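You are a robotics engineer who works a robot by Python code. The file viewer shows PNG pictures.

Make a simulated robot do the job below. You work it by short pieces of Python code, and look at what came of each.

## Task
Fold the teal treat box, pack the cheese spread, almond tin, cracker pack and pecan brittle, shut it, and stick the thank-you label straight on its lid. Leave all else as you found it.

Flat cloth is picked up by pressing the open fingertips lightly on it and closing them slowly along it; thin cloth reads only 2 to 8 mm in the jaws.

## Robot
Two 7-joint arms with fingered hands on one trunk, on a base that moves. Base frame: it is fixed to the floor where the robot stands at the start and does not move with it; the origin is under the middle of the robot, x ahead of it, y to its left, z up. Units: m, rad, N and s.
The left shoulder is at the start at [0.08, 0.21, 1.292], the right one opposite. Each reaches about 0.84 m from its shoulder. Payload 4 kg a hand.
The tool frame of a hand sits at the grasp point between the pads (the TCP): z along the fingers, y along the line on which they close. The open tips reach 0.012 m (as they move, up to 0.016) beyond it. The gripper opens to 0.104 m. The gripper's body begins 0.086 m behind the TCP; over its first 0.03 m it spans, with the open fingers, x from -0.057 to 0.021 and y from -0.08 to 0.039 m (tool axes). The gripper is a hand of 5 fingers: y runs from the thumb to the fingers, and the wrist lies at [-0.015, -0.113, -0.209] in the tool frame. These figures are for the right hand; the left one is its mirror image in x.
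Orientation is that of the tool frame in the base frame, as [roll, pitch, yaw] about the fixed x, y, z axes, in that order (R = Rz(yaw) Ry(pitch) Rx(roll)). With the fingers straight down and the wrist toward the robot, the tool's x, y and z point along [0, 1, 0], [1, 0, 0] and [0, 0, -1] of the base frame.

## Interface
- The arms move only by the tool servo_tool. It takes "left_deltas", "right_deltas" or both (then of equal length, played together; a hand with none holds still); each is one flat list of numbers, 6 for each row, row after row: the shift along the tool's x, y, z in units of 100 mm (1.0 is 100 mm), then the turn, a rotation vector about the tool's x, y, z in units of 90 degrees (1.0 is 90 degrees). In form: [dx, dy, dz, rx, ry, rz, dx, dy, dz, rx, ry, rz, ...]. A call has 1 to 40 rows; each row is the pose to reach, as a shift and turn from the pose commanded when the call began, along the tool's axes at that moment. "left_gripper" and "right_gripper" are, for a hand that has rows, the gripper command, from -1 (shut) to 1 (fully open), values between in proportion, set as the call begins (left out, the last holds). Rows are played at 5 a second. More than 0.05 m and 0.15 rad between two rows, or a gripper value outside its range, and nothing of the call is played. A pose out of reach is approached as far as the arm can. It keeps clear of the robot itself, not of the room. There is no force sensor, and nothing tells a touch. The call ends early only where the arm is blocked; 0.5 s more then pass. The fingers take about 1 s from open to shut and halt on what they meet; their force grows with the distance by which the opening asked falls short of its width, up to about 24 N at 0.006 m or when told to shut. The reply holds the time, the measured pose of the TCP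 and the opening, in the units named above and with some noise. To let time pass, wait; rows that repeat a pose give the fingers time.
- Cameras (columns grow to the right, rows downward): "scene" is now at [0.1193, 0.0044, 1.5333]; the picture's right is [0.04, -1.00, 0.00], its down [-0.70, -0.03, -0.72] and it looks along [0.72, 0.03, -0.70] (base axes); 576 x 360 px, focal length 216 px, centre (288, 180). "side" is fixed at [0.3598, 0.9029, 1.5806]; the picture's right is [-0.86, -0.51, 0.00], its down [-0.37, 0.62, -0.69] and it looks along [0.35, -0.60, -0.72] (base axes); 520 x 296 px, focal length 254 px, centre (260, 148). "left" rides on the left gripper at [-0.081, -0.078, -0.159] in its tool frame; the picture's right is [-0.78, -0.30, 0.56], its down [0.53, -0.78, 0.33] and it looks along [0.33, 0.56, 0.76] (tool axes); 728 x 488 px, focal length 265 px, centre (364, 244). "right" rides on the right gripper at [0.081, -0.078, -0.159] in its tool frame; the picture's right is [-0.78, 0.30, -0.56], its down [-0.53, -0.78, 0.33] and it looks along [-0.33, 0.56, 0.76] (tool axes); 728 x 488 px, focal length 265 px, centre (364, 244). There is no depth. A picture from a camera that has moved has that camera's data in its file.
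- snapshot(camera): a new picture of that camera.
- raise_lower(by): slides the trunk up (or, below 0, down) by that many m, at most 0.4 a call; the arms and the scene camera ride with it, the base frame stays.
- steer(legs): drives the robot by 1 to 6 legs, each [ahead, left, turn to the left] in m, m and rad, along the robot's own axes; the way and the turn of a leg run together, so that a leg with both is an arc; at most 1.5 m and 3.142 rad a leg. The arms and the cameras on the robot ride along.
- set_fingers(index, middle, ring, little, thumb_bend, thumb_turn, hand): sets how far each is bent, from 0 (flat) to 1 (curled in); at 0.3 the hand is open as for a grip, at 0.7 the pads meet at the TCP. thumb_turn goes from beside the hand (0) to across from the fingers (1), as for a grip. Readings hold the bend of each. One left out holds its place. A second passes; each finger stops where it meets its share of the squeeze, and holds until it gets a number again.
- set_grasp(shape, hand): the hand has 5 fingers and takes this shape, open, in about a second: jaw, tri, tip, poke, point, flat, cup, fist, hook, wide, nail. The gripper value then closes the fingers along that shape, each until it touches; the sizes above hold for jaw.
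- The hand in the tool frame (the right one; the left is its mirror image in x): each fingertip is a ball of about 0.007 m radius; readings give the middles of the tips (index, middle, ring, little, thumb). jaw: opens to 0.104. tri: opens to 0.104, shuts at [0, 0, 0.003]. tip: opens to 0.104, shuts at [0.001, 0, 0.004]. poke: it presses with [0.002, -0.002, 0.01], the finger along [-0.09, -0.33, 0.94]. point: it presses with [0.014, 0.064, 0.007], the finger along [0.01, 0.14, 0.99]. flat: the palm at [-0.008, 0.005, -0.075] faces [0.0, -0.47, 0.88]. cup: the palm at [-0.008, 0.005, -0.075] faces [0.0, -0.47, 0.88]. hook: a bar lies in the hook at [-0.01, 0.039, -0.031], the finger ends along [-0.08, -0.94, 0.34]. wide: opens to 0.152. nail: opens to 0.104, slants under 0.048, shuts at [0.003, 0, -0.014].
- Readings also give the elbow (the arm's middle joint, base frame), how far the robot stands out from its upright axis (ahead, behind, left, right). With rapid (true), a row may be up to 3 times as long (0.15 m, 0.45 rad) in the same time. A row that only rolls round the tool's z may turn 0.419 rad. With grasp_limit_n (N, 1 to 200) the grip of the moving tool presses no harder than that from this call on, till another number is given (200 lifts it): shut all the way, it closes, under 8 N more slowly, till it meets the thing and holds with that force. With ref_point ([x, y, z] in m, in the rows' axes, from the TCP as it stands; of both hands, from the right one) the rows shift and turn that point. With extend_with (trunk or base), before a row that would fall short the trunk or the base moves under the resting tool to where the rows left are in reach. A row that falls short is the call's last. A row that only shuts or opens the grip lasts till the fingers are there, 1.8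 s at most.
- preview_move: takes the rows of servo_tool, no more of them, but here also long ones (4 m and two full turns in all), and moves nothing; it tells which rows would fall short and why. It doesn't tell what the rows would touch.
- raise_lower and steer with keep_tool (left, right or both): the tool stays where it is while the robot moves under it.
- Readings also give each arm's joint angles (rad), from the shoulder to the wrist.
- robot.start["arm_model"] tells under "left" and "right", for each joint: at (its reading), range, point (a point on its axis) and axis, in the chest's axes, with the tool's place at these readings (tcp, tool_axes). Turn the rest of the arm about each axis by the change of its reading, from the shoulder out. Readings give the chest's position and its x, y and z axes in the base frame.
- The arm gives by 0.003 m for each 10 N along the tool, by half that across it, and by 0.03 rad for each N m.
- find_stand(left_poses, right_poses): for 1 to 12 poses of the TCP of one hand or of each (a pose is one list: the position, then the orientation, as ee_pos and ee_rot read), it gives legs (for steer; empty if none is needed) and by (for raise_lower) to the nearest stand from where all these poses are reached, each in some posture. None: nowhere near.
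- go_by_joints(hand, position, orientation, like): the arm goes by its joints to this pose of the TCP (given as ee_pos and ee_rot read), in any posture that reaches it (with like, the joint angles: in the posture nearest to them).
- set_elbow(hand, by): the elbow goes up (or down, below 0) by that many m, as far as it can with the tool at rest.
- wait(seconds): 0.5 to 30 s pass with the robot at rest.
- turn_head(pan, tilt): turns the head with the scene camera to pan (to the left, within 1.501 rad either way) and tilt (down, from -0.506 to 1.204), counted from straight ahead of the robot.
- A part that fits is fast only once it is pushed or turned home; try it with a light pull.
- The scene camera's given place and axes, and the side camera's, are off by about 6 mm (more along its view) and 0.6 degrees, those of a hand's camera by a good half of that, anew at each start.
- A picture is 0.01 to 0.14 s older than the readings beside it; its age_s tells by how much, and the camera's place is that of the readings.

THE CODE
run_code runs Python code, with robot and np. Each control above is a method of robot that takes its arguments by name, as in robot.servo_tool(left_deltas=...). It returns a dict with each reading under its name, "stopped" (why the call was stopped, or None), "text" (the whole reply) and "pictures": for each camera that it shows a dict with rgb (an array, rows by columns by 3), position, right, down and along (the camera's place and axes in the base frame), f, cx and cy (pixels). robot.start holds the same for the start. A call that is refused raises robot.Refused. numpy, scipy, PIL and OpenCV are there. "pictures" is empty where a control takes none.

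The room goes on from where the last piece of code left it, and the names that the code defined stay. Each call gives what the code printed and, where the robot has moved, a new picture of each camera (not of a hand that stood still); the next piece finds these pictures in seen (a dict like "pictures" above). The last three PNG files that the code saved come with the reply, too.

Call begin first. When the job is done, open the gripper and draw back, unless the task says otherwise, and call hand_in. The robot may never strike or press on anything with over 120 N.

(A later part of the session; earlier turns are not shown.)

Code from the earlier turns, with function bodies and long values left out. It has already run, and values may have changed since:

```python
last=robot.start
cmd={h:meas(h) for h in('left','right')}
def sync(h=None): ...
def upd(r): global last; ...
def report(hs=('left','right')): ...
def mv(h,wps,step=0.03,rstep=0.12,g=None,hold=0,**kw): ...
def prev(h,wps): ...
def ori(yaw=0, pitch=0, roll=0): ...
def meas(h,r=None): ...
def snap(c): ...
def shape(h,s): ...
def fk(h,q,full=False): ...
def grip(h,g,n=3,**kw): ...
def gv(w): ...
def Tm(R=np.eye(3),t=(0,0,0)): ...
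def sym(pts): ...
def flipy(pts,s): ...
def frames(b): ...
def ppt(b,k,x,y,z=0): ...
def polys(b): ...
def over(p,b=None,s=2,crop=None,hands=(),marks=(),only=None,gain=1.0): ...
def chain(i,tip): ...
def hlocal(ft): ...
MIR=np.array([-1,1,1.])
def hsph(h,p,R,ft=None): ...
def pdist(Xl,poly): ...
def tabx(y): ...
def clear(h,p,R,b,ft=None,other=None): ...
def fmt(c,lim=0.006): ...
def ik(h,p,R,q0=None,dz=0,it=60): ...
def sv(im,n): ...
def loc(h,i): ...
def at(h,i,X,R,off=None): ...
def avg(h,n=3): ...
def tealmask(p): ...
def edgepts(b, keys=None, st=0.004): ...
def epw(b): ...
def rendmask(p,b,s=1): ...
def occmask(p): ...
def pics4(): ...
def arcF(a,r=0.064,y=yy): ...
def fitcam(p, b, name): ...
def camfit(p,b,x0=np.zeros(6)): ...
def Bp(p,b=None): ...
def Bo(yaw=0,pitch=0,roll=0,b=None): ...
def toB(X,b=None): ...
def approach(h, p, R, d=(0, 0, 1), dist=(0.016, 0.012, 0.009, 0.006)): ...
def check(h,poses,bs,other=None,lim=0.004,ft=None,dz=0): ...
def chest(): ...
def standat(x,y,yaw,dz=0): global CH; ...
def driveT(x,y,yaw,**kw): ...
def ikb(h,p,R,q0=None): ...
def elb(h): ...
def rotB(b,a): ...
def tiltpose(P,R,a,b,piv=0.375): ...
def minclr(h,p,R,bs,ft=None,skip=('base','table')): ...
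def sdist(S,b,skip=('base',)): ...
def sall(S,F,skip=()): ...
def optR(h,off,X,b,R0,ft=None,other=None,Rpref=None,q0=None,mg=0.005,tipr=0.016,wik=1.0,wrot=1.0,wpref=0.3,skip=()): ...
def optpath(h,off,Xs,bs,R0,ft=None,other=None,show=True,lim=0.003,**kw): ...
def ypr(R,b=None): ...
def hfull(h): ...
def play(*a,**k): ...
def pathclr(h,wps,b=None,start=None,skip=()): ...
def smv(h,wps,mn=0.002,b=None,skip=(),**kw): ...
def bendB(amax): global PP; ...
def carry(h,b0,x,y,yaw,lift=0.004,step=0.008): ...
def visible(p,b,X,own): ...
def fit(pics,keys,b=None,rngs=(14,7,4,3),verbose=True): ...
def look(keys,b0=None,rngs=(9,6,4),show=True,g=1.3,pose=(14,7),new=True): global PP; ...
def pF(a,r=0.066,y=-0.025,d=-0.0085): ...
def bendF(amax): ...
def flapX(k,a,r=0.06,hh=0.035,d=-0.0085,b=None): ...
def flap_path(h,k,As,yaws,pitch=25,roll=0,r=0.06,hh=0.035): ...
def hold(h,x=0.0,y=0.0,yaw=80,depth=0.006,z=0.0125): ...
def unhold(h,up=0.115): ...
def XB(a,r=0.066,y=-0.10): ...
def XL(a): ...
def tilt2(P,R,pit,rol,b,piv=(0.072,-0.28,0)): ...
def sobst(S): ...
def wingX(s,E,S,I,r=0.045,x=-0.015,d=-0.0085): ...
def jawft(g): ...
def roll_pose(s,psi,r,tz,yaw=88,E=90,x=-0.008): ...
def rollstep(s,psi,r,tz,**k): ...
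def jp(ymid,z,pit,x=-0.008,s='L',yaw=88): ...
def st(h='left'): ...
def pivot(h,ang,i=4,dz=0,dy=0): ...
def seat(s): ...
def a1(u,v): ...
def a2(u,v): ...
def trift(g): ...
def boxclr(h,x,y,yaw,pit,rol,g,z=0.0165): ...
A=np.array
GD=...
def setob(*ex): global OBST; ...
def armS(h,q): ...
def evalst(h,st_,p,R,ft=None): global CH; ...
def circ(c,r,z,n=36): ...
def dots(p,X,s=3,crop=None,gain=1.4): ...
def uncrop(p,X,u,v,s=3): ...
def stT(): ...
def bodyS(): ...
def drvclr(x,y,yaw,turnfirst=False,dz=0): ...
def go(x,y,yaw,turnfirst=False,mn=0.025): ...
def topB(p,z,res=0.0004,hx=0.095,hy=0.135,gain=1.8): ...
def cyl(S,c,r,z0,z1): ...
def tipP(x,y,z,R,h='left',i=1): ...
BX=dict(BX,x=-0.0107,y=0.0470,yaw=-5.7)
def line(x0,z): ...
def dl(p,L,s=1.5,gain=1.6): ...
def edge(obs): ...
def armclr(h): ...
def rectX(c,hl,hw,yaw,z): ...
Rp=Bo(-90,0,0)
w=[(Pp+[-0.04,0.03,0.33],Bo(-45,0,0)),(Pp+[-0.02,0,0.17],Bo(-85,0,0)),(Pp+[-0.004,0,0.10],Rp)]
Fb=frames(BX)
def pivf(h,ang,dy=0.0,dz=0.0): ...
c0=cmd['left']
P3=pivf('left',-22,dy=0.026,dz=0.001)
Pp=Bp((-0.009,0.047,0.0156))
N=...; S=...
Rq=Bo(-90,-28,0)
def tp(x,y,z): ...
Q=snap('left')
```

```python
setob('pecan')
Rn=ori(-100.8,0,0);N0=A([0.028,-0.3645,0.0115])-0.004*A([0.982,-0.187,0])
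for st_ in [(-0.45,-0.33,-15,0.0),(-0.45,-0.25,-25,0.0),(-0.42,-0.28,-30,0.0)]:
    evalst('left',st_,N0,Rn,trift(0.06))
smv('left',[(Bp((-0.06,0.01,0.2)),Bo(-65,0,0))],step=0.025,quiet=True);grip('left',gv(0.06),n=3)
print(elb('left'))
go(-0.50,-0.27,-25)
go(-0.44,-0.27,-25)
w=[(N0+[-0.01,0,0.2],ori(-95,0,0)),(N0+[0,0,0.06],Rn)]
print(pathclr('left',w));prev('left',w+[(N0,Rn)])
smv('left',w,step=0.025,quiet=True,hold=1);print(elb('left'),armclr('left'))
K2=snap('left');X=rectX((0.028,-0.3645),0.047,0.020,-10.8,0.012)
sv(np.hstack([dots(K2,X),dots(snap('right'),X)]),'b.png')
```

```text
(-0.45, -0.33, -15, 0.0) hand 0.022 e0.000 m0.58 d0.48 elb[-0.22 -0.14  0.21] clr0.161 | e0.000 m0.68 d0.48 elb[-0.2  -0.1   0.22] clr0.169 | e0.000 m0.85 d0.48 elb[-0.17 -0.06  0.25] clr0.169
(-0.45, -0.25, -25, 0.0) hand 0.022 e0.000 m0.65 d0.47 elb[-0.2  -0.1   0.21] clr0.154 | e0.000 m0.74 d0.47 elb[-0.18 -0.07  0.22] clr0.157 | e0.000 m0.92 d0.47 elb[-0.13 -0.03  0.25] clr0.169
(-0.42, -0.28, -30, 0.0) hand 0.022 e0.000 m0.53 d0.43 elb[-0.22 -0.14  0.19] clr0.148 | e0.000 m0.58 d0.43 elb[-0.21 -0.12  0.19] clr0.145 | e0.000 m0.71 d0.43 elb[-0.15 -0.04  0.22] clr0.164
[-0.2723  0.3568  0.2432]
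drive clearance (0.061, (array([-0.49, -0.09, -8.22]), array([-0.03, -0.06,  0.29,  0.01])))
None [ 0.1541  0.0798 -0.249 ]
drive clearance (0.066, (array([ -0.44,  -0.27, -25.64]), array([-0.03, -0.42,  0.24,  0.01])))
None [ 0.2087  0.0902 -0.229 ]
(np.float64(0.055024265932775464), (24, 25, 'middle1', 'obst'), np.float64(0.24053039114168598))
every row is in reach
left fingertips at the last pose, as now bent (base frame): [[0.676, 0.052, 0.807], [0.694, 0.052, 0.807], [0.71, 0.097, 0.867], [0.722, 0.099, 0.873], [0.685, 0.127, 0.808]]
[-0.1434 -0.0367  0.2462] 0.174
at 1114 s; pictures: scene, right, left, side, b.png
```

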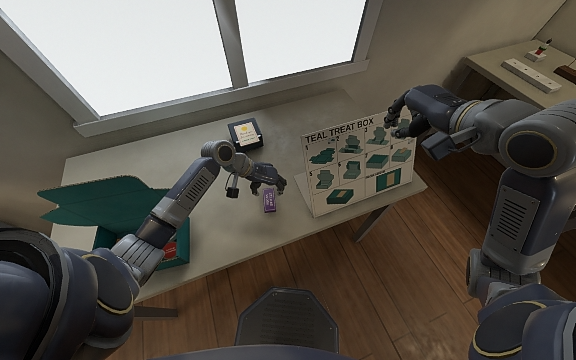

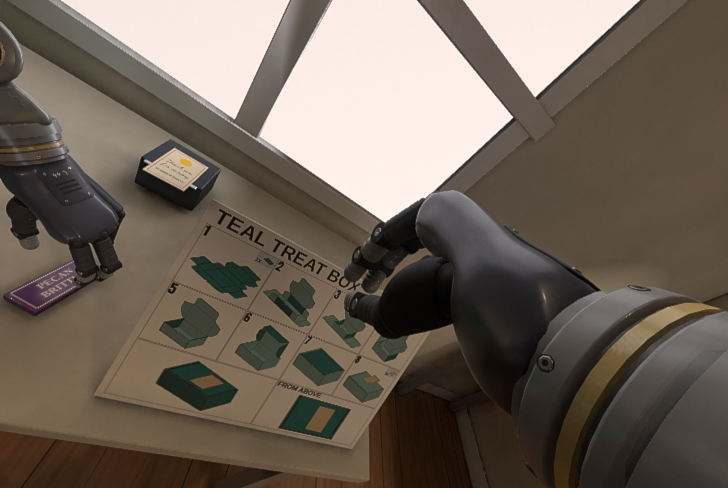

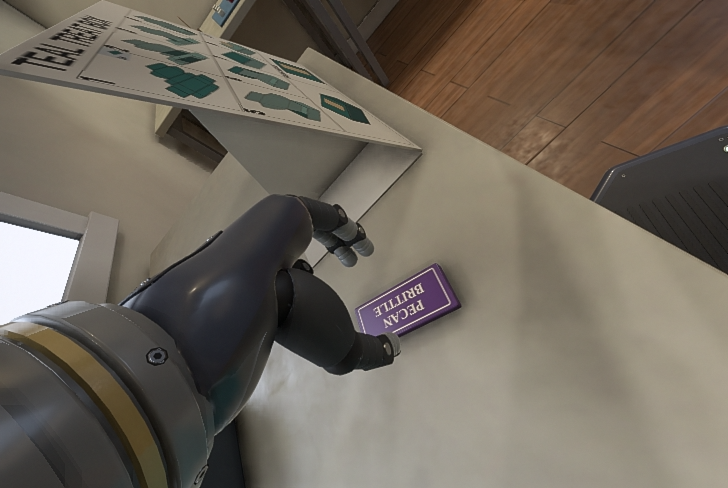

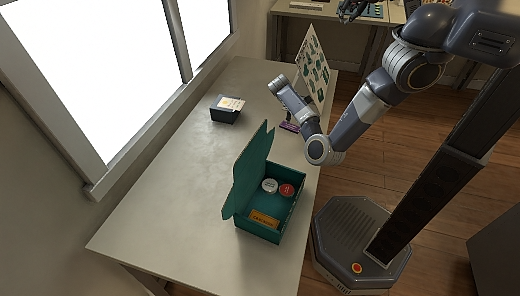

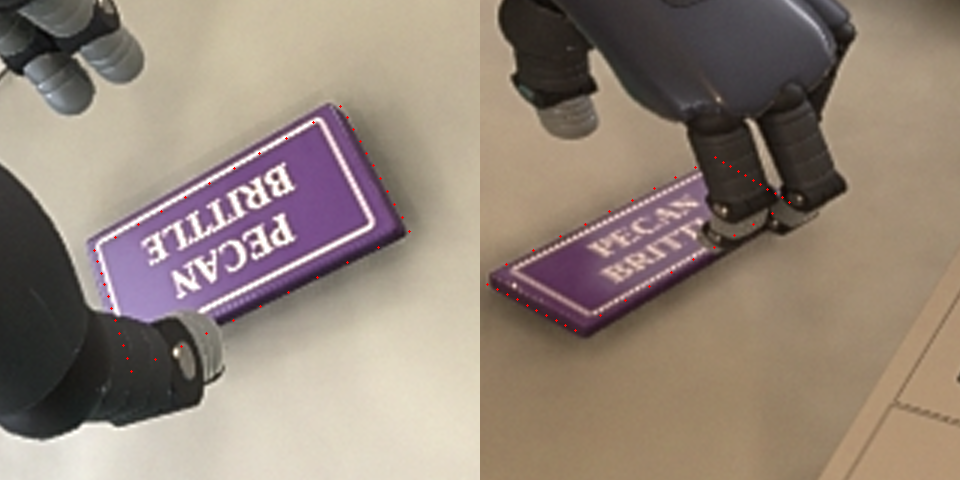

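```python
N0=A([0.029,-0.3655,0.0122])-0.003*A([0.982,-0.187,0])
approach('left',N0,Rn,dist=(0.04,0.03,0.02))
smv('left',[(N0,Rn)],step=0.006,hold=1,mn=0.0)
grip('left',-1,n=6,grasp_limit_n=10);print(last['left_finger_gap'],np.array(last['left_fingertips']).round(4)[[0,1,4]]);zg=meas('left')[0][2];print(zg)
mv('left',[(N0+[0,0,0.03],Rn)],step=0.008,quiet=True);print(last['left_finger_gap'])
del GD['pecan'];setob()
smv('left',[(N0+[-0.02,0.0,0.12],Rn),(N0+[-0.07,0.02,0.19],ori(-92,0,0))],step=0.02,quiet=True);print(last['left_finger_gap'],elb('left'))
print(drvclr(-0.52,-0.27,-10))
```

```text
left bias mm [ 0.8 -0.2 -0.9] sd [0.1 0.3 0.4]
left pos [ 0.0267 -0.3653  0.0126] err mm [ 0.6 -0.4  0.4] rot err deg [ 0.  -0.3  0.3] gap 0.0585
0.0372 [[-0.0089  0.0253  0.0038]
 [ 0.0092  0.0246  0.004 ]
 [-0.0002 -0.0278  0.0026]]
0.012599999999999945
0.0368
0.0369 [-0.1536 -0.0187  0.2438]
(0.093, (array([ -0.44,  -0.27, -24.49]), array([-0.04, -0.39,  0.24,  0.01])))
at 1124 s; pictures: scene, left, side
```

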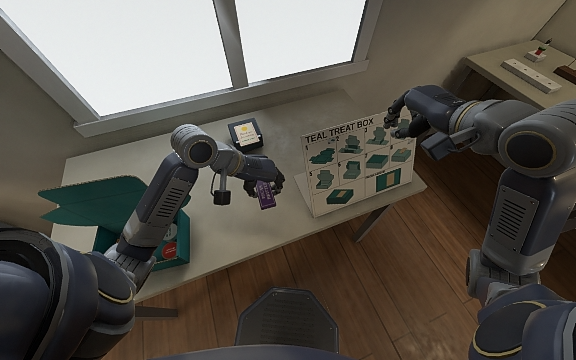

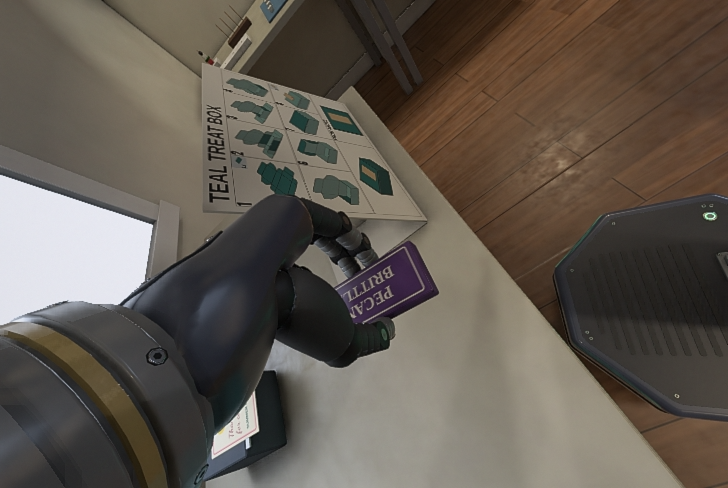

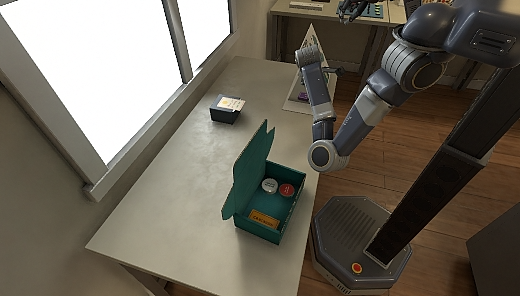

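```python
go(-0.52,-0.27,-10)
go(-0.50,0.03,-10,mn=0.04)
Rp=Bo(-90,0,0);Pp=Bp((-0.008,0.008,0.015))
w=[(Pp+[-0.03,0,0.15],Bo(-85,0,0)),(Pp+[-0.004,0,0.09],Rp)]
print(pathclr('left',w));prev('left',w+[(Pp,Rp)])
smv('left',w,step=0.025,quiet=True,hold=1);print(elb('left'),last['left_finger_gap'])
b=look([],rngs=(5,3),pose=None)
```

```text
drive clearance (0.093, (array([ -0.44,  -0.27, -24.49]), array([-0.04, -0.39,  0.24,  0.01])))
None [0.1265 0.073  0.022 ]
drive clearance (0.088, (array([ -0.51,  -0.1 , -10.11]), array([-0.1 , -0.07,  0.2 ,  0.04])))
None [0.098 0.376 0.02 ]
(np.float64(0.016654441509749325), (16, 17, 'wrist', 'box'), np.float64(0.2514186081160448))
every row is in reach
left fingertips at the last pose, as now bent (base frame): [[0.555, 0.466, 0.811], [0.573, 0.468, 0.811], [0.586, 0.499, 0.881], [0.597, 0.502, 0.886], [0.558, 0.519, 0.812]]
[-0.2369  0.3374  0.2603] 0.0371
fit x=-10.0(0.2) y=48.1(0.3) yaw=-5.6(0.1) n [213, 303, 464, 228] med 0.46
at 1130 s; pictures: scene, right, left, side, b.png
```

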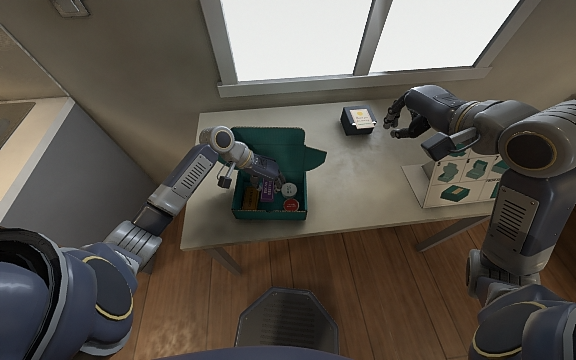

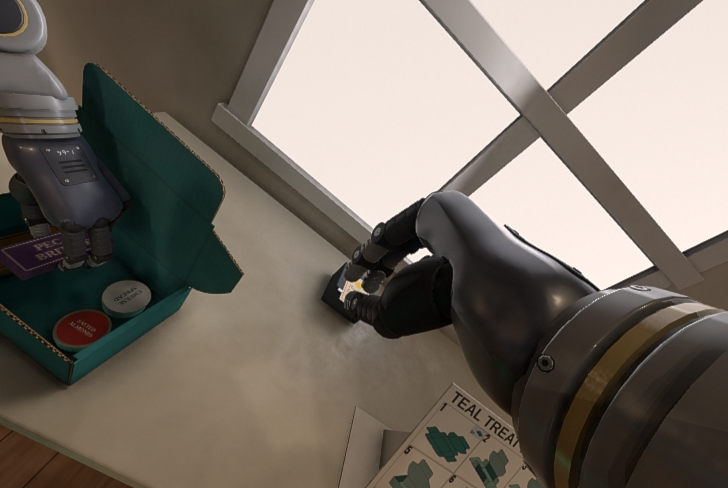

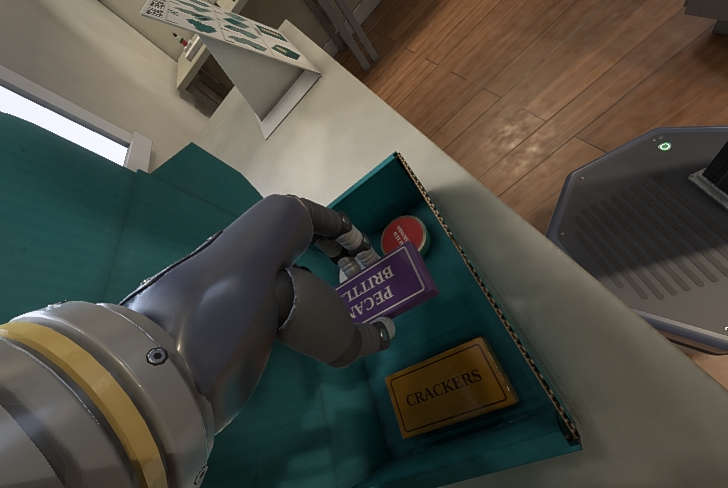

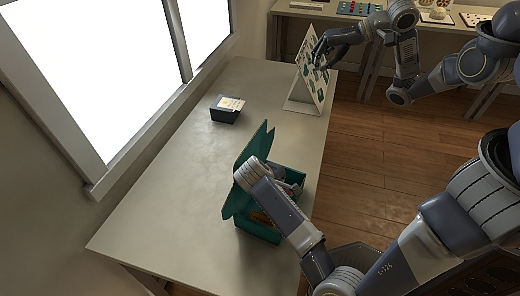

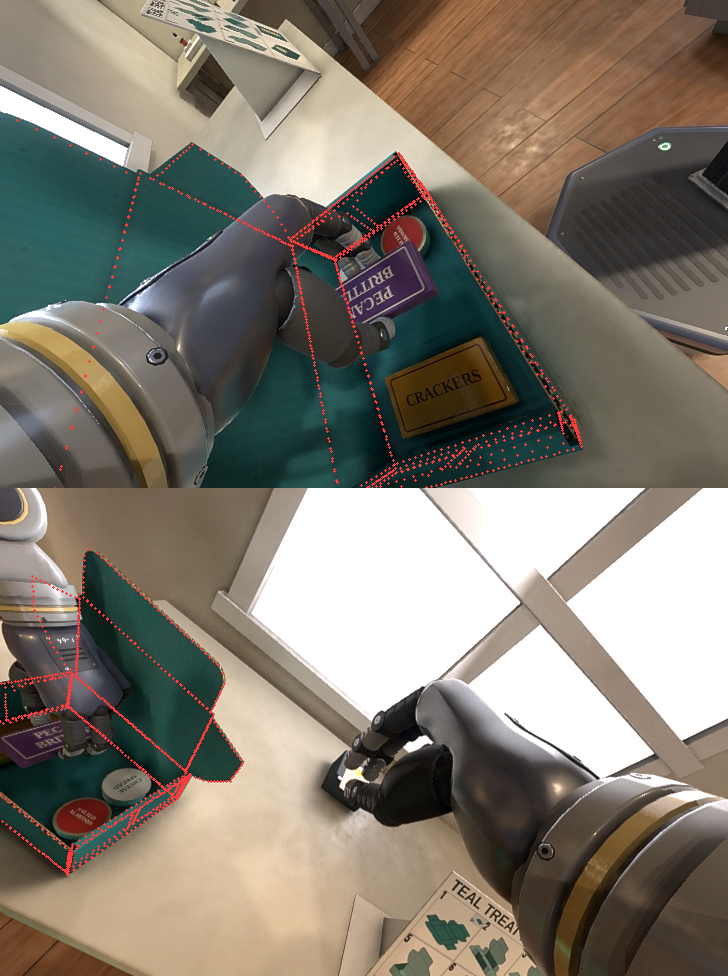

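```python
Pp=Bp((-0.007,0.0035,0.0149))
S,N=hsph('left',Pp,Rp,trift(0.047));Xb=toB(S[:,:3])
dc=np.linalg.norm(np.maximum(abs(Xb-[-0.003,0.074,0.01])-[0.049,0.024,0.01],0),axis=1)-S[:,3]
print('cracker',dc.min(),'cheese',cyl(S,(0.033,-0.062),0.029,0,0.025).min(),'tin',cyl(S,(-0.028,-0.070),0.027,0,0.018).min())
approach('left',Pp,Rp,dist=(0.05,0.038,0.026))
smv('left',[(Pp,Rp)],step=0.004,hold=1,skip=('base',),mn=0.001)
grip('left',gv(0.047),n=4);print(last['left_finger_gap'])
smv('left',[(Pp+[0,0,0.035],Rp)],step=0.01,quiet=True,skip=('base',),mn=0)
smv('left',[(Pp+[-0.02,0,0.13],Bo(-75,0,0)),(Pp+[-0.04,0.06,0.19],Bo(-50,0,0))],step=0.02,quiet=True,hold=1)
Q=snap('left');sv(topB(Q,0.018),'b.png')
```

```text
cracker -0.0004299578660812188 cheese 0.0010297987291009343 tin 0.00574697945032022
left bias mm [ 0.6 -1.1  0.4] sd [0.2 0.5 0.9]
left pos [-0.0173  0.0516  0.0142] err mm [ 0.   0.4 -0.7] rot err deg [-0.2 -0.2  0.1] gap 0.0372
0.0468
at 1140 s; pictures: scene, left, side, b.png
```

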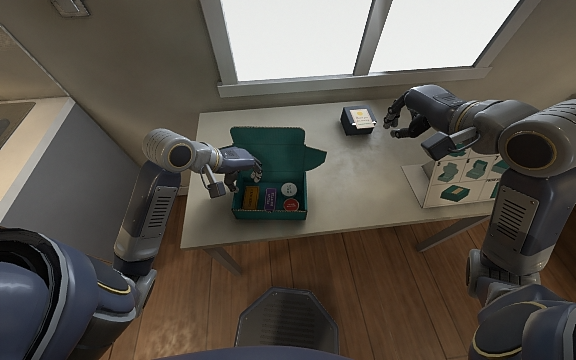

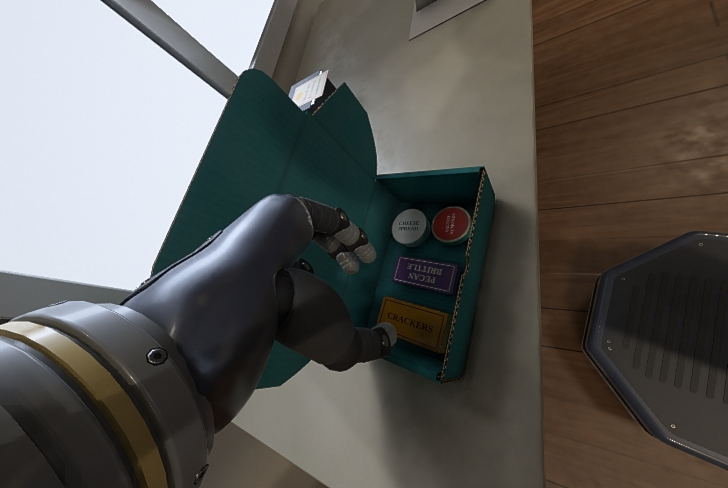

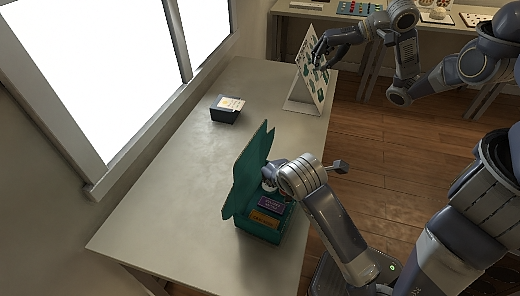

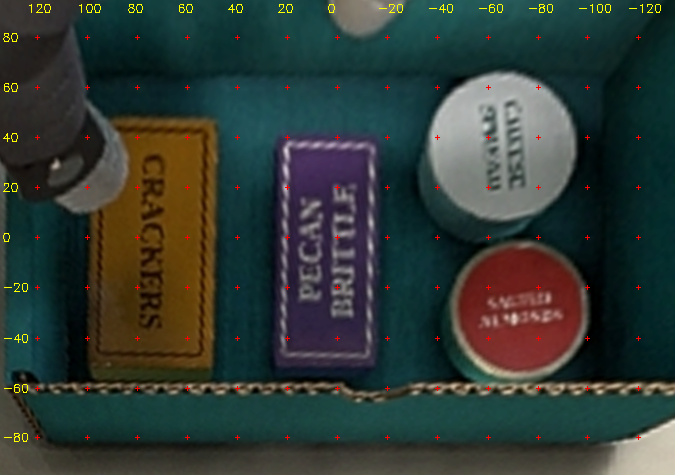

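```python
BX=dict(BX,x=-0.0104,y=0.0473,yaw=-5.65,T=0.5,DL=2.5,DR=2.2,Lid=3.2)
def tuckP(lam,T,pit,rol=20,r=0.052,y=-0.01):
    bb=dict(BX,Lid=lam,T=T);X=ppt(bb,'T',r,y,0);R=Bo(0,pit,rol)
    return (X-R@[0,0,0.0035],R),bb
path1=[(3.2,0.5,15),(12,3,28),(18,10,38),(20,25,48),(20,45,60),(17,70,72),(14,90,82),(12,100,86)]
HL=(Bp((-0.042,0.1168,0.066)),Bo(-90,18,0))
def ikpath(h,poses,q=None):
    out=[]
    for p,R in poses:
        q,e,m=ikb(h,p,R,q) if q is None else ik(h,p,R,q);c0,C=chest();pts=fk(h,q,True)[2]@C.T+c0
        out.append((round(e,3),round(m,2),round(float(np.linalg.norm(pts[5]-pts[1])),2),pts[3].round(2).tolist()))
    return out
for sx,dz in ((-0.56,0.0),(-0.62,0.0),(-0.60,-0.07),(-0.64,-0.1)):
    c=Bp((sx,0,0));standat(c[0],c[1],BX['yaw'],dz)
    print(sx,dz,'L',ikpath('left',[HL]))
    for r in ikpath('right',[tuckP(*a)[0] for a in path1])[::2]: print('     ',r)
CH=None
oL=hsph('left',*HL,trift(0.009))
for a in path1:
    P_,bb=tuckP(*a);print(a,toB(P_[0]).round(3),fmt(clear('right',*P_,bb,ft=trift(0.002),other=oL),0.004),'|',fmt(clear('left',*HL,bb,ft=trift(0.009)),0.01))
```

```text
-0.56 0.0 L [(np.float64(0.0), np.float64(0.65), 0.53, [-0.3, 0.41, 0.27])]
      (np.float64(0.0), np.float64(0.85), 0.41, [-0.31, -0.2, 0.28])
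      (np.float64(0.0), np.float64(0.73), 0.33, [-0.44, -0.18, 0.21])
      (np.float64(0.0), np.float64(0.83), 0.36, [-0.56, -0.05, 0.2])
      (np.float64(0.0), np.float64(0.35), 0.47, [-0.53, -0.02, 0.21])
-0.62 0.0 L [(np.float64(0.0), np.float64(0.31), 0.58, [-0.3, 0.37, 0.31])]
      (np.float64(0.0), np.float64(0.98), 0.47, [-0.34, -0.18, 0.31])
      (np.float64(0.0), np.float64(0.95), 0.39, [-0.45, -0.18, 0.23])
      (np.float64(0.0), np.float64(0.98), 0.4, [-0.54, -0.13, 0.19])
      (np.float64(0.0), np.float64(0.33), 0.5, [-0.42, -0.23, 0.26])
-0.6 -0.07 L [(np.float64(0.0), np.float64(0.57), 0.54, [-0.3, 0.42, 0.24])]
      (np.float64(0.0), np.float64(0.79), 0.44, [-0.31, -0.19, 0.27])
      (np.float64(0.0), np.float64(0.79), 0.35, [-0.4, -0.2, 0.18])
      (np.float64(0.0), np.float64(0.8), 0.35, [-0.51, -0.15, 0.13])
      (np.float64(0.0), np.float64(0.54), 0.44, [-0.42, -0.26, 0.19])
-0.64 -0.1 L [(np.float64(0.0), np.float64(0.53), 0.57, [-0.3, 0.4, 0.24])]
      (np.float64(0.0), np.float64(0.84), 0.48, [-0.32, -0.18, 0.27])
      (np.float64(0.0), np.float64(0.93), 0.38, [-0.4, -0.2, 0.18])
      (np.float64(0.0), np.float64(0.88), 0.37, [-0.5, -0.16, 0.11])
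      (np.float64(0.0), np.float64(0.53), 0.45, [-0.44, -0.25, 0.18])
(3.2, 0.5, 15) [ 0.065 -0.011  0.283] T/index3:-1 T/middle3:0 T/thumb3:0 T/ring2:2 | IL/index3:-0 EL/thumb3:-0 IL/middle3:-0 FL/thumb3:2 SL/index3:2 IL/index2:4 SL/index2:4 FL/index3:4 FL/middle3:4 SL/middle3:6 EL/index3:6 IL/thumb3:6 EL/middle3:6 IL/middle2:9 SL/middle2:9 FL/index2:9
(12, 3, 28) [ 0.032 -0.011  0.279] T/index3:-1 T/middle3:0 T/thumb3:0 T/ring2:2 T/index2:3 | IL/index3:-0 EL/thumb3:-0 IL/middle3:-0 FL/thumb3:2 SL/index3:2 IL/index2:4 SL/index2:4 FL/index3:4 FL/middle3:4 SL/middle3:6 EL/index3:6 IL/thumb3:6 EL/middle3:6 IL/middle2:9 SL/middle2:9 FL/index2:9
(18, 10, 38) [ 0.005 -0.011  0.27 ] T/index3:-1 T/middle3:0 T/thumb3:0 T/ring2:2 T/ring3:4 | IL/index3:-0 EL/thumb3:-0 IL/middle3:-0 FL/thumb3:2 SL/index3:2 IL/index2:4 SL/index2:4 FL/index3:4 FL/middle3:4 SL/middle3:6 EL/index3:6 IL/thumb3:6 EL/middle3:6 IL/middle2:9 SL/middle2:9 FL/index2:9
(20, 25, 48) [-0.013 -0.011  0.259] T/index3:-0 T/middle3:-0 T/thumb3:0 T/ring2:2 T/ring3:3 | IL/index3:-0 EL/thumb3:-0 IL/middle3:-0 FL/thumb3:2 SL/index3:2 IL/index2:4 SL/index2:4 FL/index3:4 FL/middle3:4 SL/middle3:6 EL/index3:6 IL/thumb3:6 EL/middle3:6 IL/middle2:9 SL/middle2:9 FL/index2:9
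(20, 45, 60) [-0.023 -0.011  0.244] T/middle3:-1 T/index3:-0 T/thumb3:0 T/ring3:2 T/ring2:2 | IL/index3:-0 EL/thumb3:-0 IL/middle3:-0 FL/thumb3:2 SL/index3:2 IL/index2:4 SL/index2:4 FL/index3:4 FL/middle3:4 SL/middle3:6 EL/index3:6 IL/thumb3:6 EL/middle3:6 IL/middle2:9 SL/middle2:9 FL/index2:9
(17, 70, 72) [-0.021 -0.011  0.226] T/middle3:-1 T/thumb3:-0 T/index3:0 T/ring3:3 T/ring2:3 | IL/index3:-0 EL/thumb3:-0 IL/middle3:-0 FL/thumb3:2 SL/index3:2 IL/index2:4 SL/index2:4 FL/index3:4 FL/middle3:4 SL/middle3:6 EL/index3:6 IL/thumb3:6 EL/middle3:6 IL/middle2:9 SL/middle2:9 FL/index2:9
(14, 90, 82) [-0.012 -0.011  0.212] T/middle3:-2 T/thumb3:-1 T/index3:0 | IL/index3:-0 EL/thumb3:-0 IL/middle3:-0 FL/thumb3:2 SL/index3:2 IL/index2:4 SL/index2:4 FL/index3:4 FL/middle3:4 SL/middle3:6 EL/index3:6 IL/thumb3:6 EL/middle3:6 IL/middle2:9 SL/middle2:9 FL/index2:9
(12, 100, 86) [-0.005 -0.011  0.206] T/middle3:-3 T/thumb3:-1 T/index3:0 | IL/index3:-0 EL/thumb3:-0 IL/middle3:-0 FL/thumb3:2 SL/index3:2 IL/index2:4 SL/index2:4 FL/index3:4 FL/middle3:4 SL/middle3:6 EL/index3:6 IL/thumb3:6 EL/middle3:6 IL/middle2:9 SL/middle2:9 FL/index2:9
at 1140 s; pictures: none, as the robot has not moved
```

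```python
c=Bp((-0.63,0.05,0));go(c[0],c[1],BX['yaw'])
upd(robot.raise_lower(by=-0.08));sync();report();print(chest()[0])
upd(robot.turn_head(pan=-0.05,tilt=0.8))
grip('left',gv(0.04),n=3);grip('right',gv(0.04),n=3)
def tuckP(lam,T,pit,rol=12,r=0.055,y=-0.02):
    bb=dict(BX,Lid=lam,T=T);X=ppt(bb,'T',r,y,0);R=Bo(0,pit,rol)
    return (X-R@[0,0,0.0035],R),bb
up=HL[1]@[0,0,-1]
wl=[(Bp((-0.10,0.14,0.16)),Bo(-70,12,0)),(HL[0]+[0,0,0.05],HL[1])]
P0=tuckP(*path1[0])[0]
wr=[(P0[0]+[-0.09,-0.03,0.07],Bo(5,18,8)),(P0[0]+[0,0,0.055],P0[1])]
print(pathclr('left',wl),pathclr('right',wr))
prev('left',wl+[HL]);prev('right',wr+[tuckP(*a)[0] for a in path1])
```

```text
drive clearance (0.064, (array([ -0.49,   0.03, -10.34]), array([-0.01,  0.12,  0.3 ,  0.01])))
None [-0.0586  0.4731  0.104 ]
left pos [-0.2057  0.2738  0.1253] err mm [0. 0. 0.] rot err deg [0. 0. 0.] gap 0.0474
right pos [-0.1859 -0.0646  0.3134] err mm [0. 0. 0.] rot err deg [0. 0. 0.] gap 0.0046
[-0.6305  0.1593  0.4185]
(np.float64(0.02522347790296795), (27, 28, 'thumb3', 'box'), np.float64(0.2359540167566456)) (np.float64(0.03197441471858281), (33, 34, 'thumb3', 'box'), np.float64(0.27379488646007977))
every row is in reach
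left fingertips at the last pose, as now bent (base frame): [[0.51, 0.57, 0.87], [0.528, 0.572, 0.87], [0.538, 0.623, 0.916], [0.549, 0.628, 0.922], [0.513, 0.623, 0.854]]
every row is in reach
right fingertips at the last pose, as now bent (base frame): [[0.566, 0.475, 1.034], [0.571, 0.458, 1.034], [0.518, 0.425, 1.003], [0.516, 0.412, 1.002], [0.564, 0.466, 0.979]]
at 1148 s; pictures: scene, right, left, side
```

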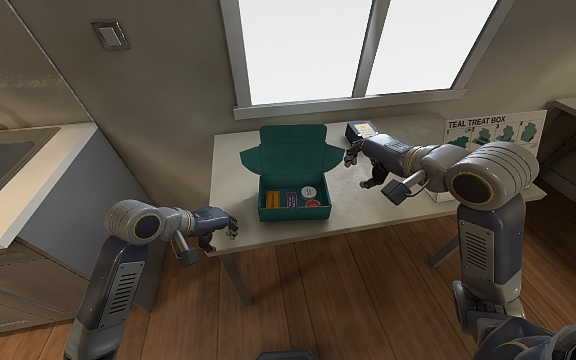

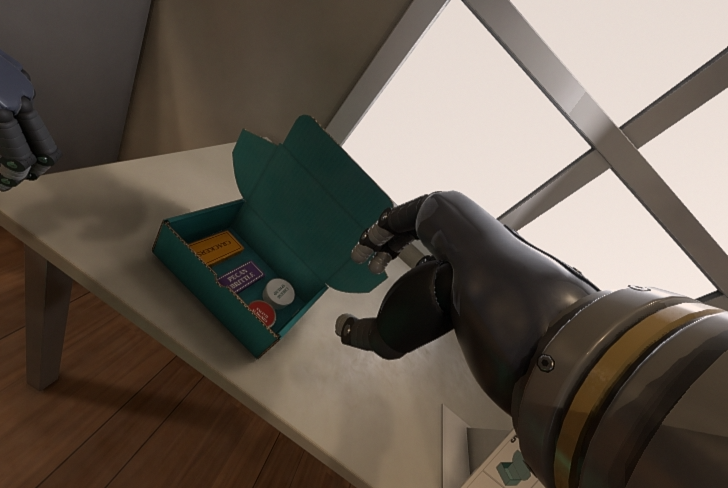

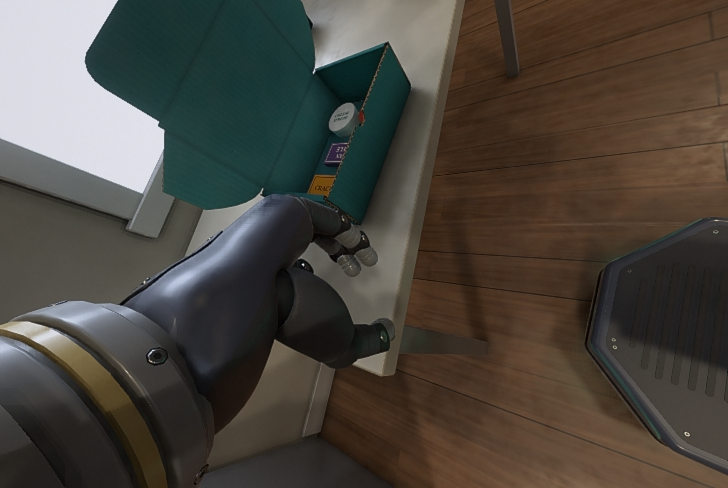

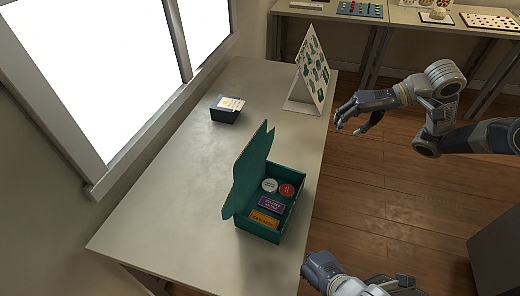

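```python
smv('left',wl,step=0.025,quiet=True);smv('right',wr[:1],step=0.025,quiet=True,hold=1)
b=look(['Lid','T','DL','DR'],rngs=(5,4,3),pose=None);print(elb('left'),elb('right'))
```

```text
fit x=-10.8(0.2) y=45.9(0.3) yaw=-5.5(0.1) Lid=3.3(0.4) T=1.7(1.5) DL=2.2(1.2) DR=2.4(1.3) n [457, 447, 485, 421] med 0.4
[-0.2956  0.4388  0.2513] [-0.3389 -0.1988  0.2925]
at 1152 s; pictures: scene, right, left, side, b.png
```

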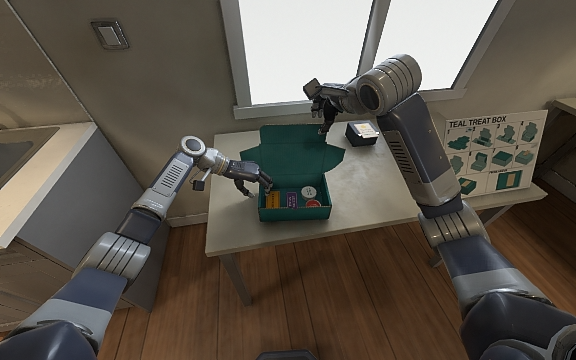

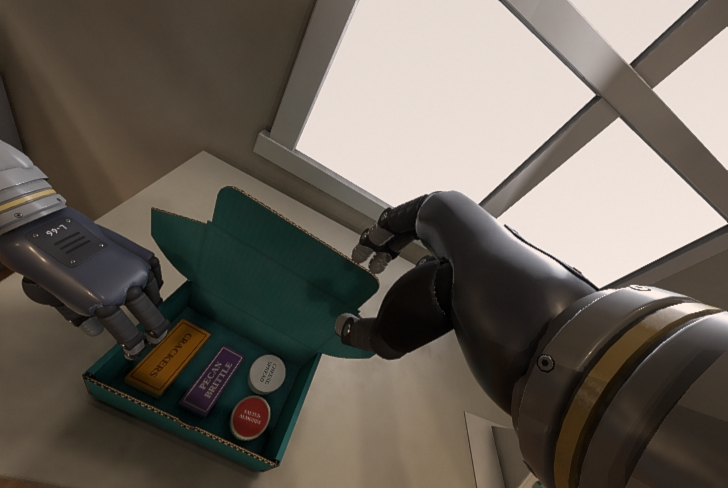

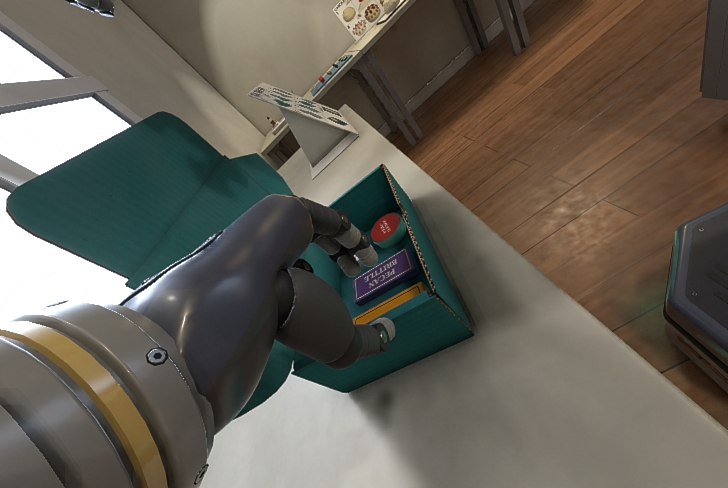

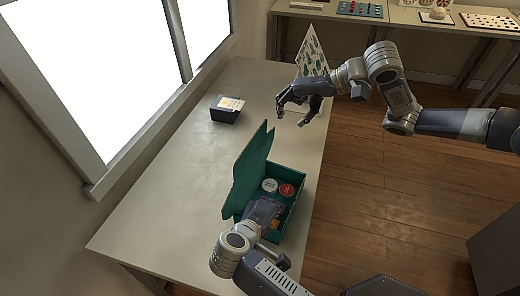

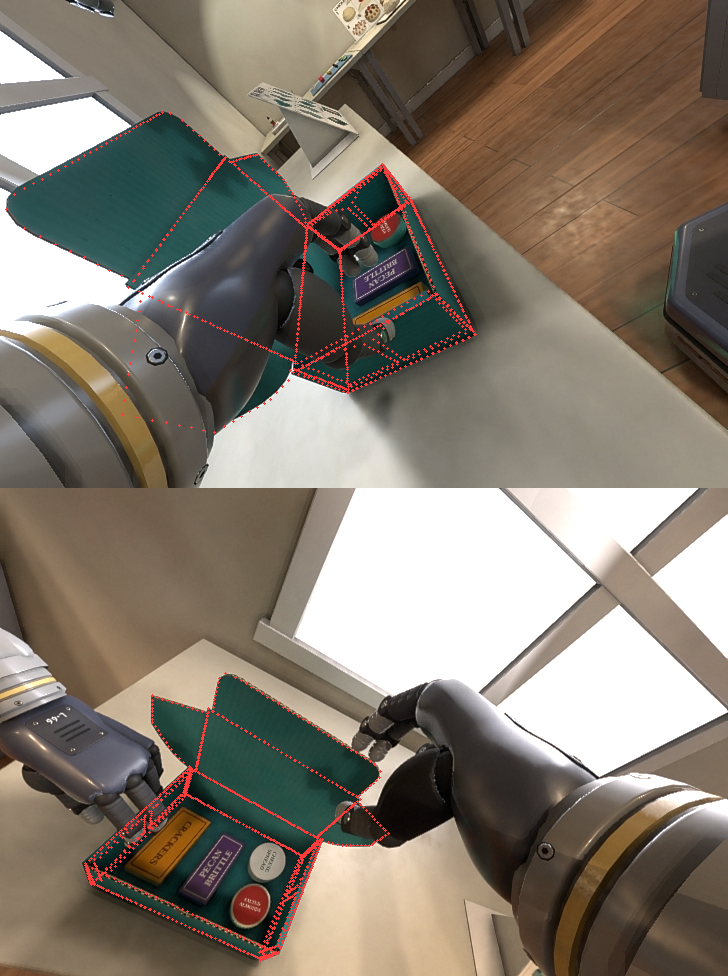

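```python
BX=dict(BX,x=-0.0107,y=0.0462,yaw=-5.55,Lid=3.3,T=1.7)
HL=(Bp((-0.042,0.1172,0.066)),Bo(-90,15,0))
approach('left',*HL,dist=(0.04,0.03,0.02))
smv('left',[HL],step=0.006,quiet=True,hold=1)
grip('left',-1,n=5,grasp_limit_n=16);st('left')
mv('left',[(HL[0]-[0,0,0.0025],HL[1])],step=0.001,quiet=True,hold=1);st('left')
b=look([],rngs=(5,3),pose=None,show=False);BX=dict(BX,x=b['x'],y=b['y'],yaw=b['yaw'])
path1=[(3.3,1.7,15),(12,4,28),(18,10,38),(20,25,48),(20,45,60),(17,70,72),(14,90,82),(12,100,86)]
P0=tuckP(*path1[0])[0]
smv('right',[(P0[0]+[0,0,0.055],P0[1])],step=0.025,quiet=True)
approach('right',*P0,dist=(0.04,0.03,0.02))
smv('right',[P0],step=0.006,quiet=True,hold=1)
grip('right',-1,n=5,grasp_limit_n=200);st('right')
b=look(['Lid','T'],rngs=(5,4,3),pose=None)
```

```text
left bias mm [-0.4  0.4 -0.5] sd [1.1 0.7 0.3]
gap 0.0037 err [ 0.2 -0.3 -0. ] idx [-0.0502  0.1091  0.063 ] mid [-0.0338  0.1095  0.0645] thumb [-0.0417  0.1291  0.0595]
gap 0.0042 err [ 0.4 -0.1  2.1] idx [-0.05    0.1093  0.0627] mid [-0.0336  0.1097  0.0641] thumb [-0.0415  0.1292  0.0591]
fit x=-10.1(0.2) y=46.3(0.3) yaw=-5.7(0.1) n [405, 445, 467, 429] med 0.4
right bias mm [-0.7  1.   2.3] sd [0.3 0.2 0.6]
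gap 0.0 err [ 0.8  0.  -0.9] idx [ 0.0691 -0.0089  0.2847] mid [ 0.0692 -0.0311  0.2823] thumb [ 0.0564 -0.02    0.2809]
fit x=-10.4(0.3) y=45.9(0.3) yaw=-5.9(0.1) Lid=4.4(0.3) T=0.3(0.9) n [392, 203, 409, 368] med 0.4
at 1166 s; pictures: scene, right, left, side, b.png
```

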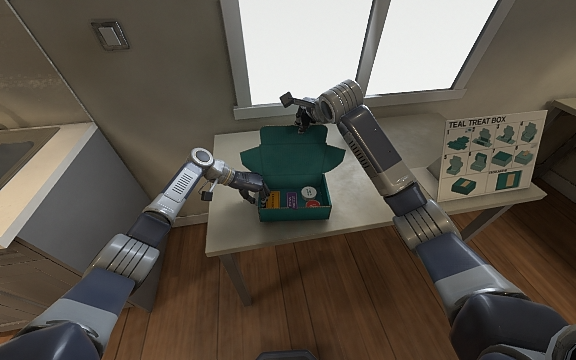

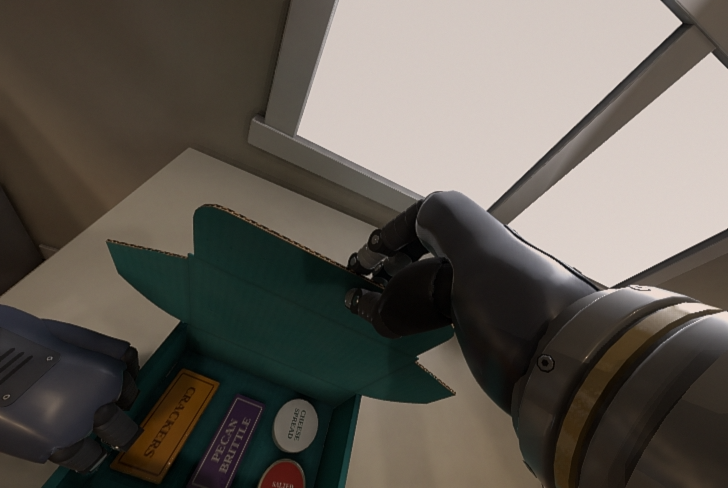

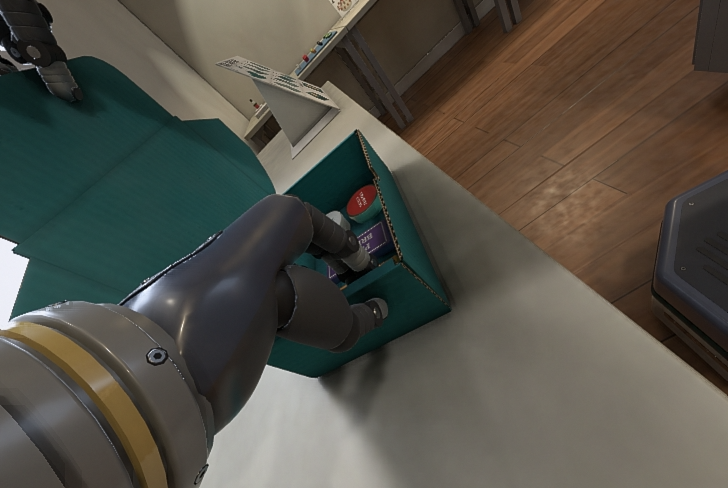

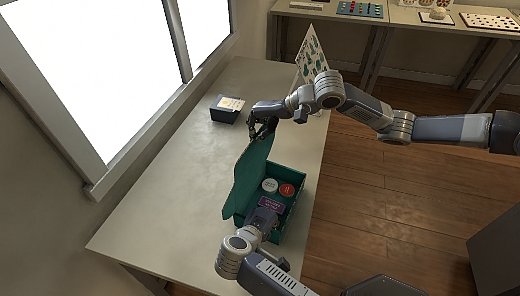

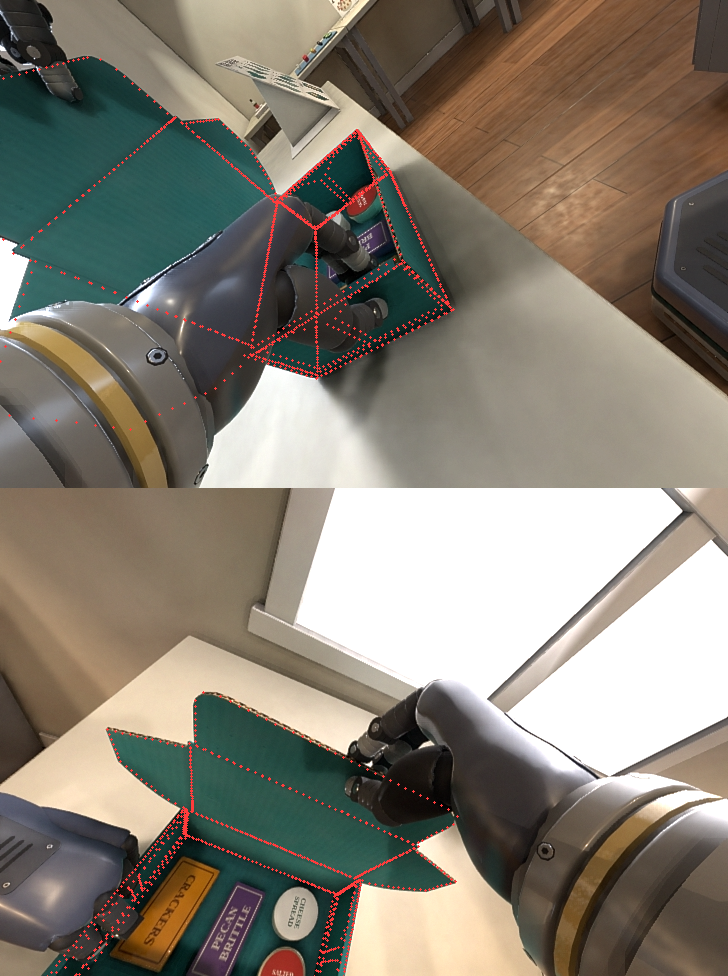

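```python
def dens(path,n=3):
    P=A(path,float);out=[]
    for i in range(len(P)-1):
        for t in np.linspace(0,1,n+1)[1:]: out.append(P[i]*(1-t)+P[i+1]*t)
    return out
mv('right',[tuckP(*a)[0] for a in dens(path1[:3],2)],step=0.006,rstep=0.06,quiet=True);st('right')
b=look(['Lid','T'],dict(Lid=18,T=8),rngs=(9,6,4),pose=None,show=False)
if b['T']>2:
    mv('right',[tuckP(*a)[0] for a in dens(path1[2:5],3)],step=0.005,rstep=0.06,quiet=True);st('right');st('left')
    b=look(['Lid','T'],dict(Lid=20,T=42),rngs=(12,8,5,3),pose=None)
```

```text
gap 0.0 err [-0.   1.2 -0.7] idx [ 0.0084 -0.0106  0.2723] mid [ 0.0103 -0.0302  0.2701] thumb [-0.002  -0.0189  0.2648]
fit x=-10.6(0.3) y=45.8(0.3) yaw=-5.9(0.1) Lid=20.5(0.2) T=5.4(0.8) n [386, 172, 271, 462] med 0.5
gap 0.0 err [-5.   0.3  6.8] idx [-0.0265 -0.0127  0.2548] mid [-0.0239 -0.029   0.254 ] thumb [-0.0326 -0.0203  0.2444]
gap 0.0036 err [-0.9 -0.7  1.6] idx [-0.0535  0.1084  0.0627] mid [-0.0335  0.1085  0.0636] thumb [-0.0438  0.1283  0.0586]
fit x=-10.2(0.3) y=45.8(0.4) yaw=-6.0(0.1) Lid=26.7(0.2) T=20.9(0.8) n [415, 148, 177, 390] med 0.42
at 1172 s; pictures: scene, right, side, b.png
```

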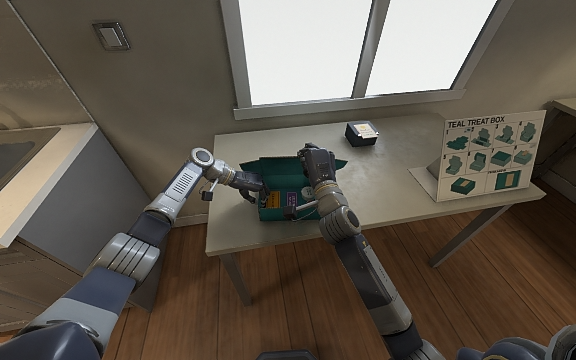

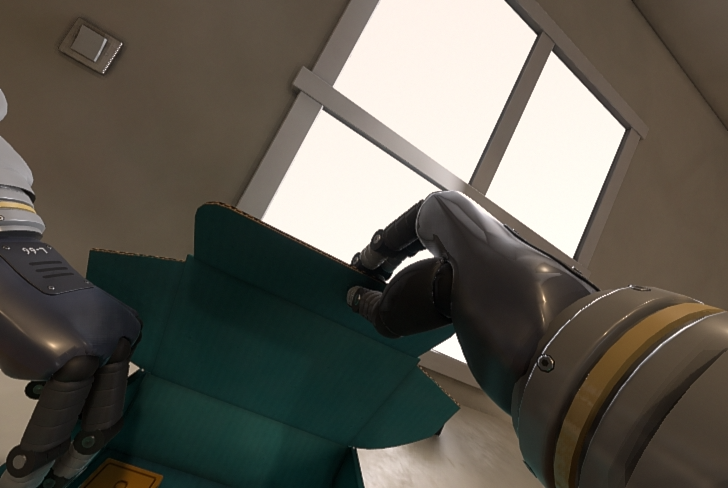

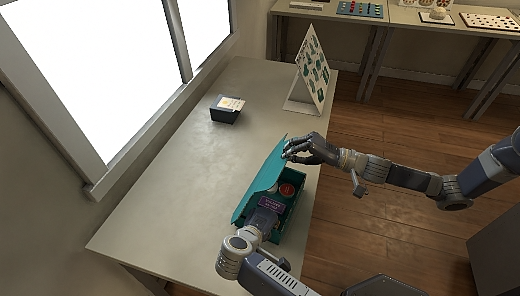

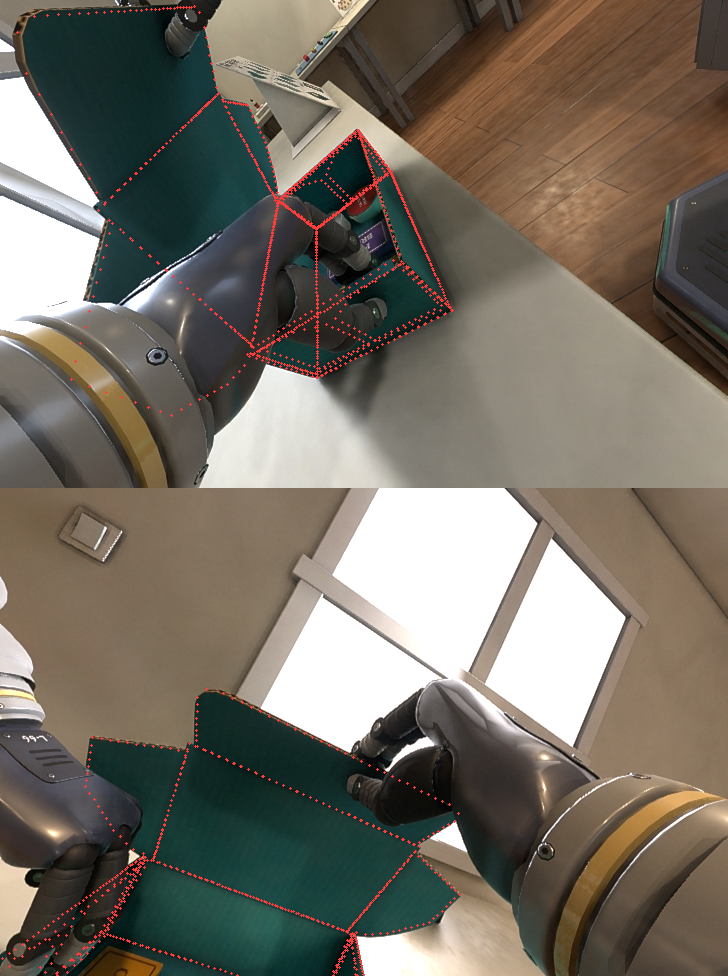

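```python
for a in [(18,52,62),(16,60,66),(15,68,70)]:
    mv('right',[tuckP(*a)[0]],step=0.003,rstep=0.04,quiet=True);st('right')
st('left')
b=look(['Lid','T'],dict(Lid=19,T=58),rngs=(14,9,5,3),pose=None)
```

```text
gap 0.0 err [-3.8  1.2  6.2] idx [-0.0231 -0.0105  0.2519] mid [-0.0198 -0.028   0.2507] thumb [-0.0283 -0.0193  0.2409]
gap 0.0 err [-3.1  0.9  5. ] idx [-0.019  -0.0122  0.2472] mid [-0.0161 -0.0282  0.2457] thumb [-0.0234 -0.0209  0.2359]
gap 0.0 err [-2.   0.4  4.1] idx [-0.0174 -0.0116  0.2389] mid [-0.014  -0.0286  0.2393] thumb [-0.0205 -0.0214  0.2289]
gap 0.0038 err [ 0.7 -2.7  2.4] idx [-0.0484  0.1062  0.0639] mid [-0.0317  0.1066  0.0644] thumb [-0.0417  0.1256  0.0613]
fit x=-3.8(0.4) y=46.2(0.5) yaw=-2.9(0.2) Lid=21.2(0.3) T=53.1(0.6) n [421, 105, 181, 382] med 0.78
at 1175 s; pictures: scene, right, side, b.png
```

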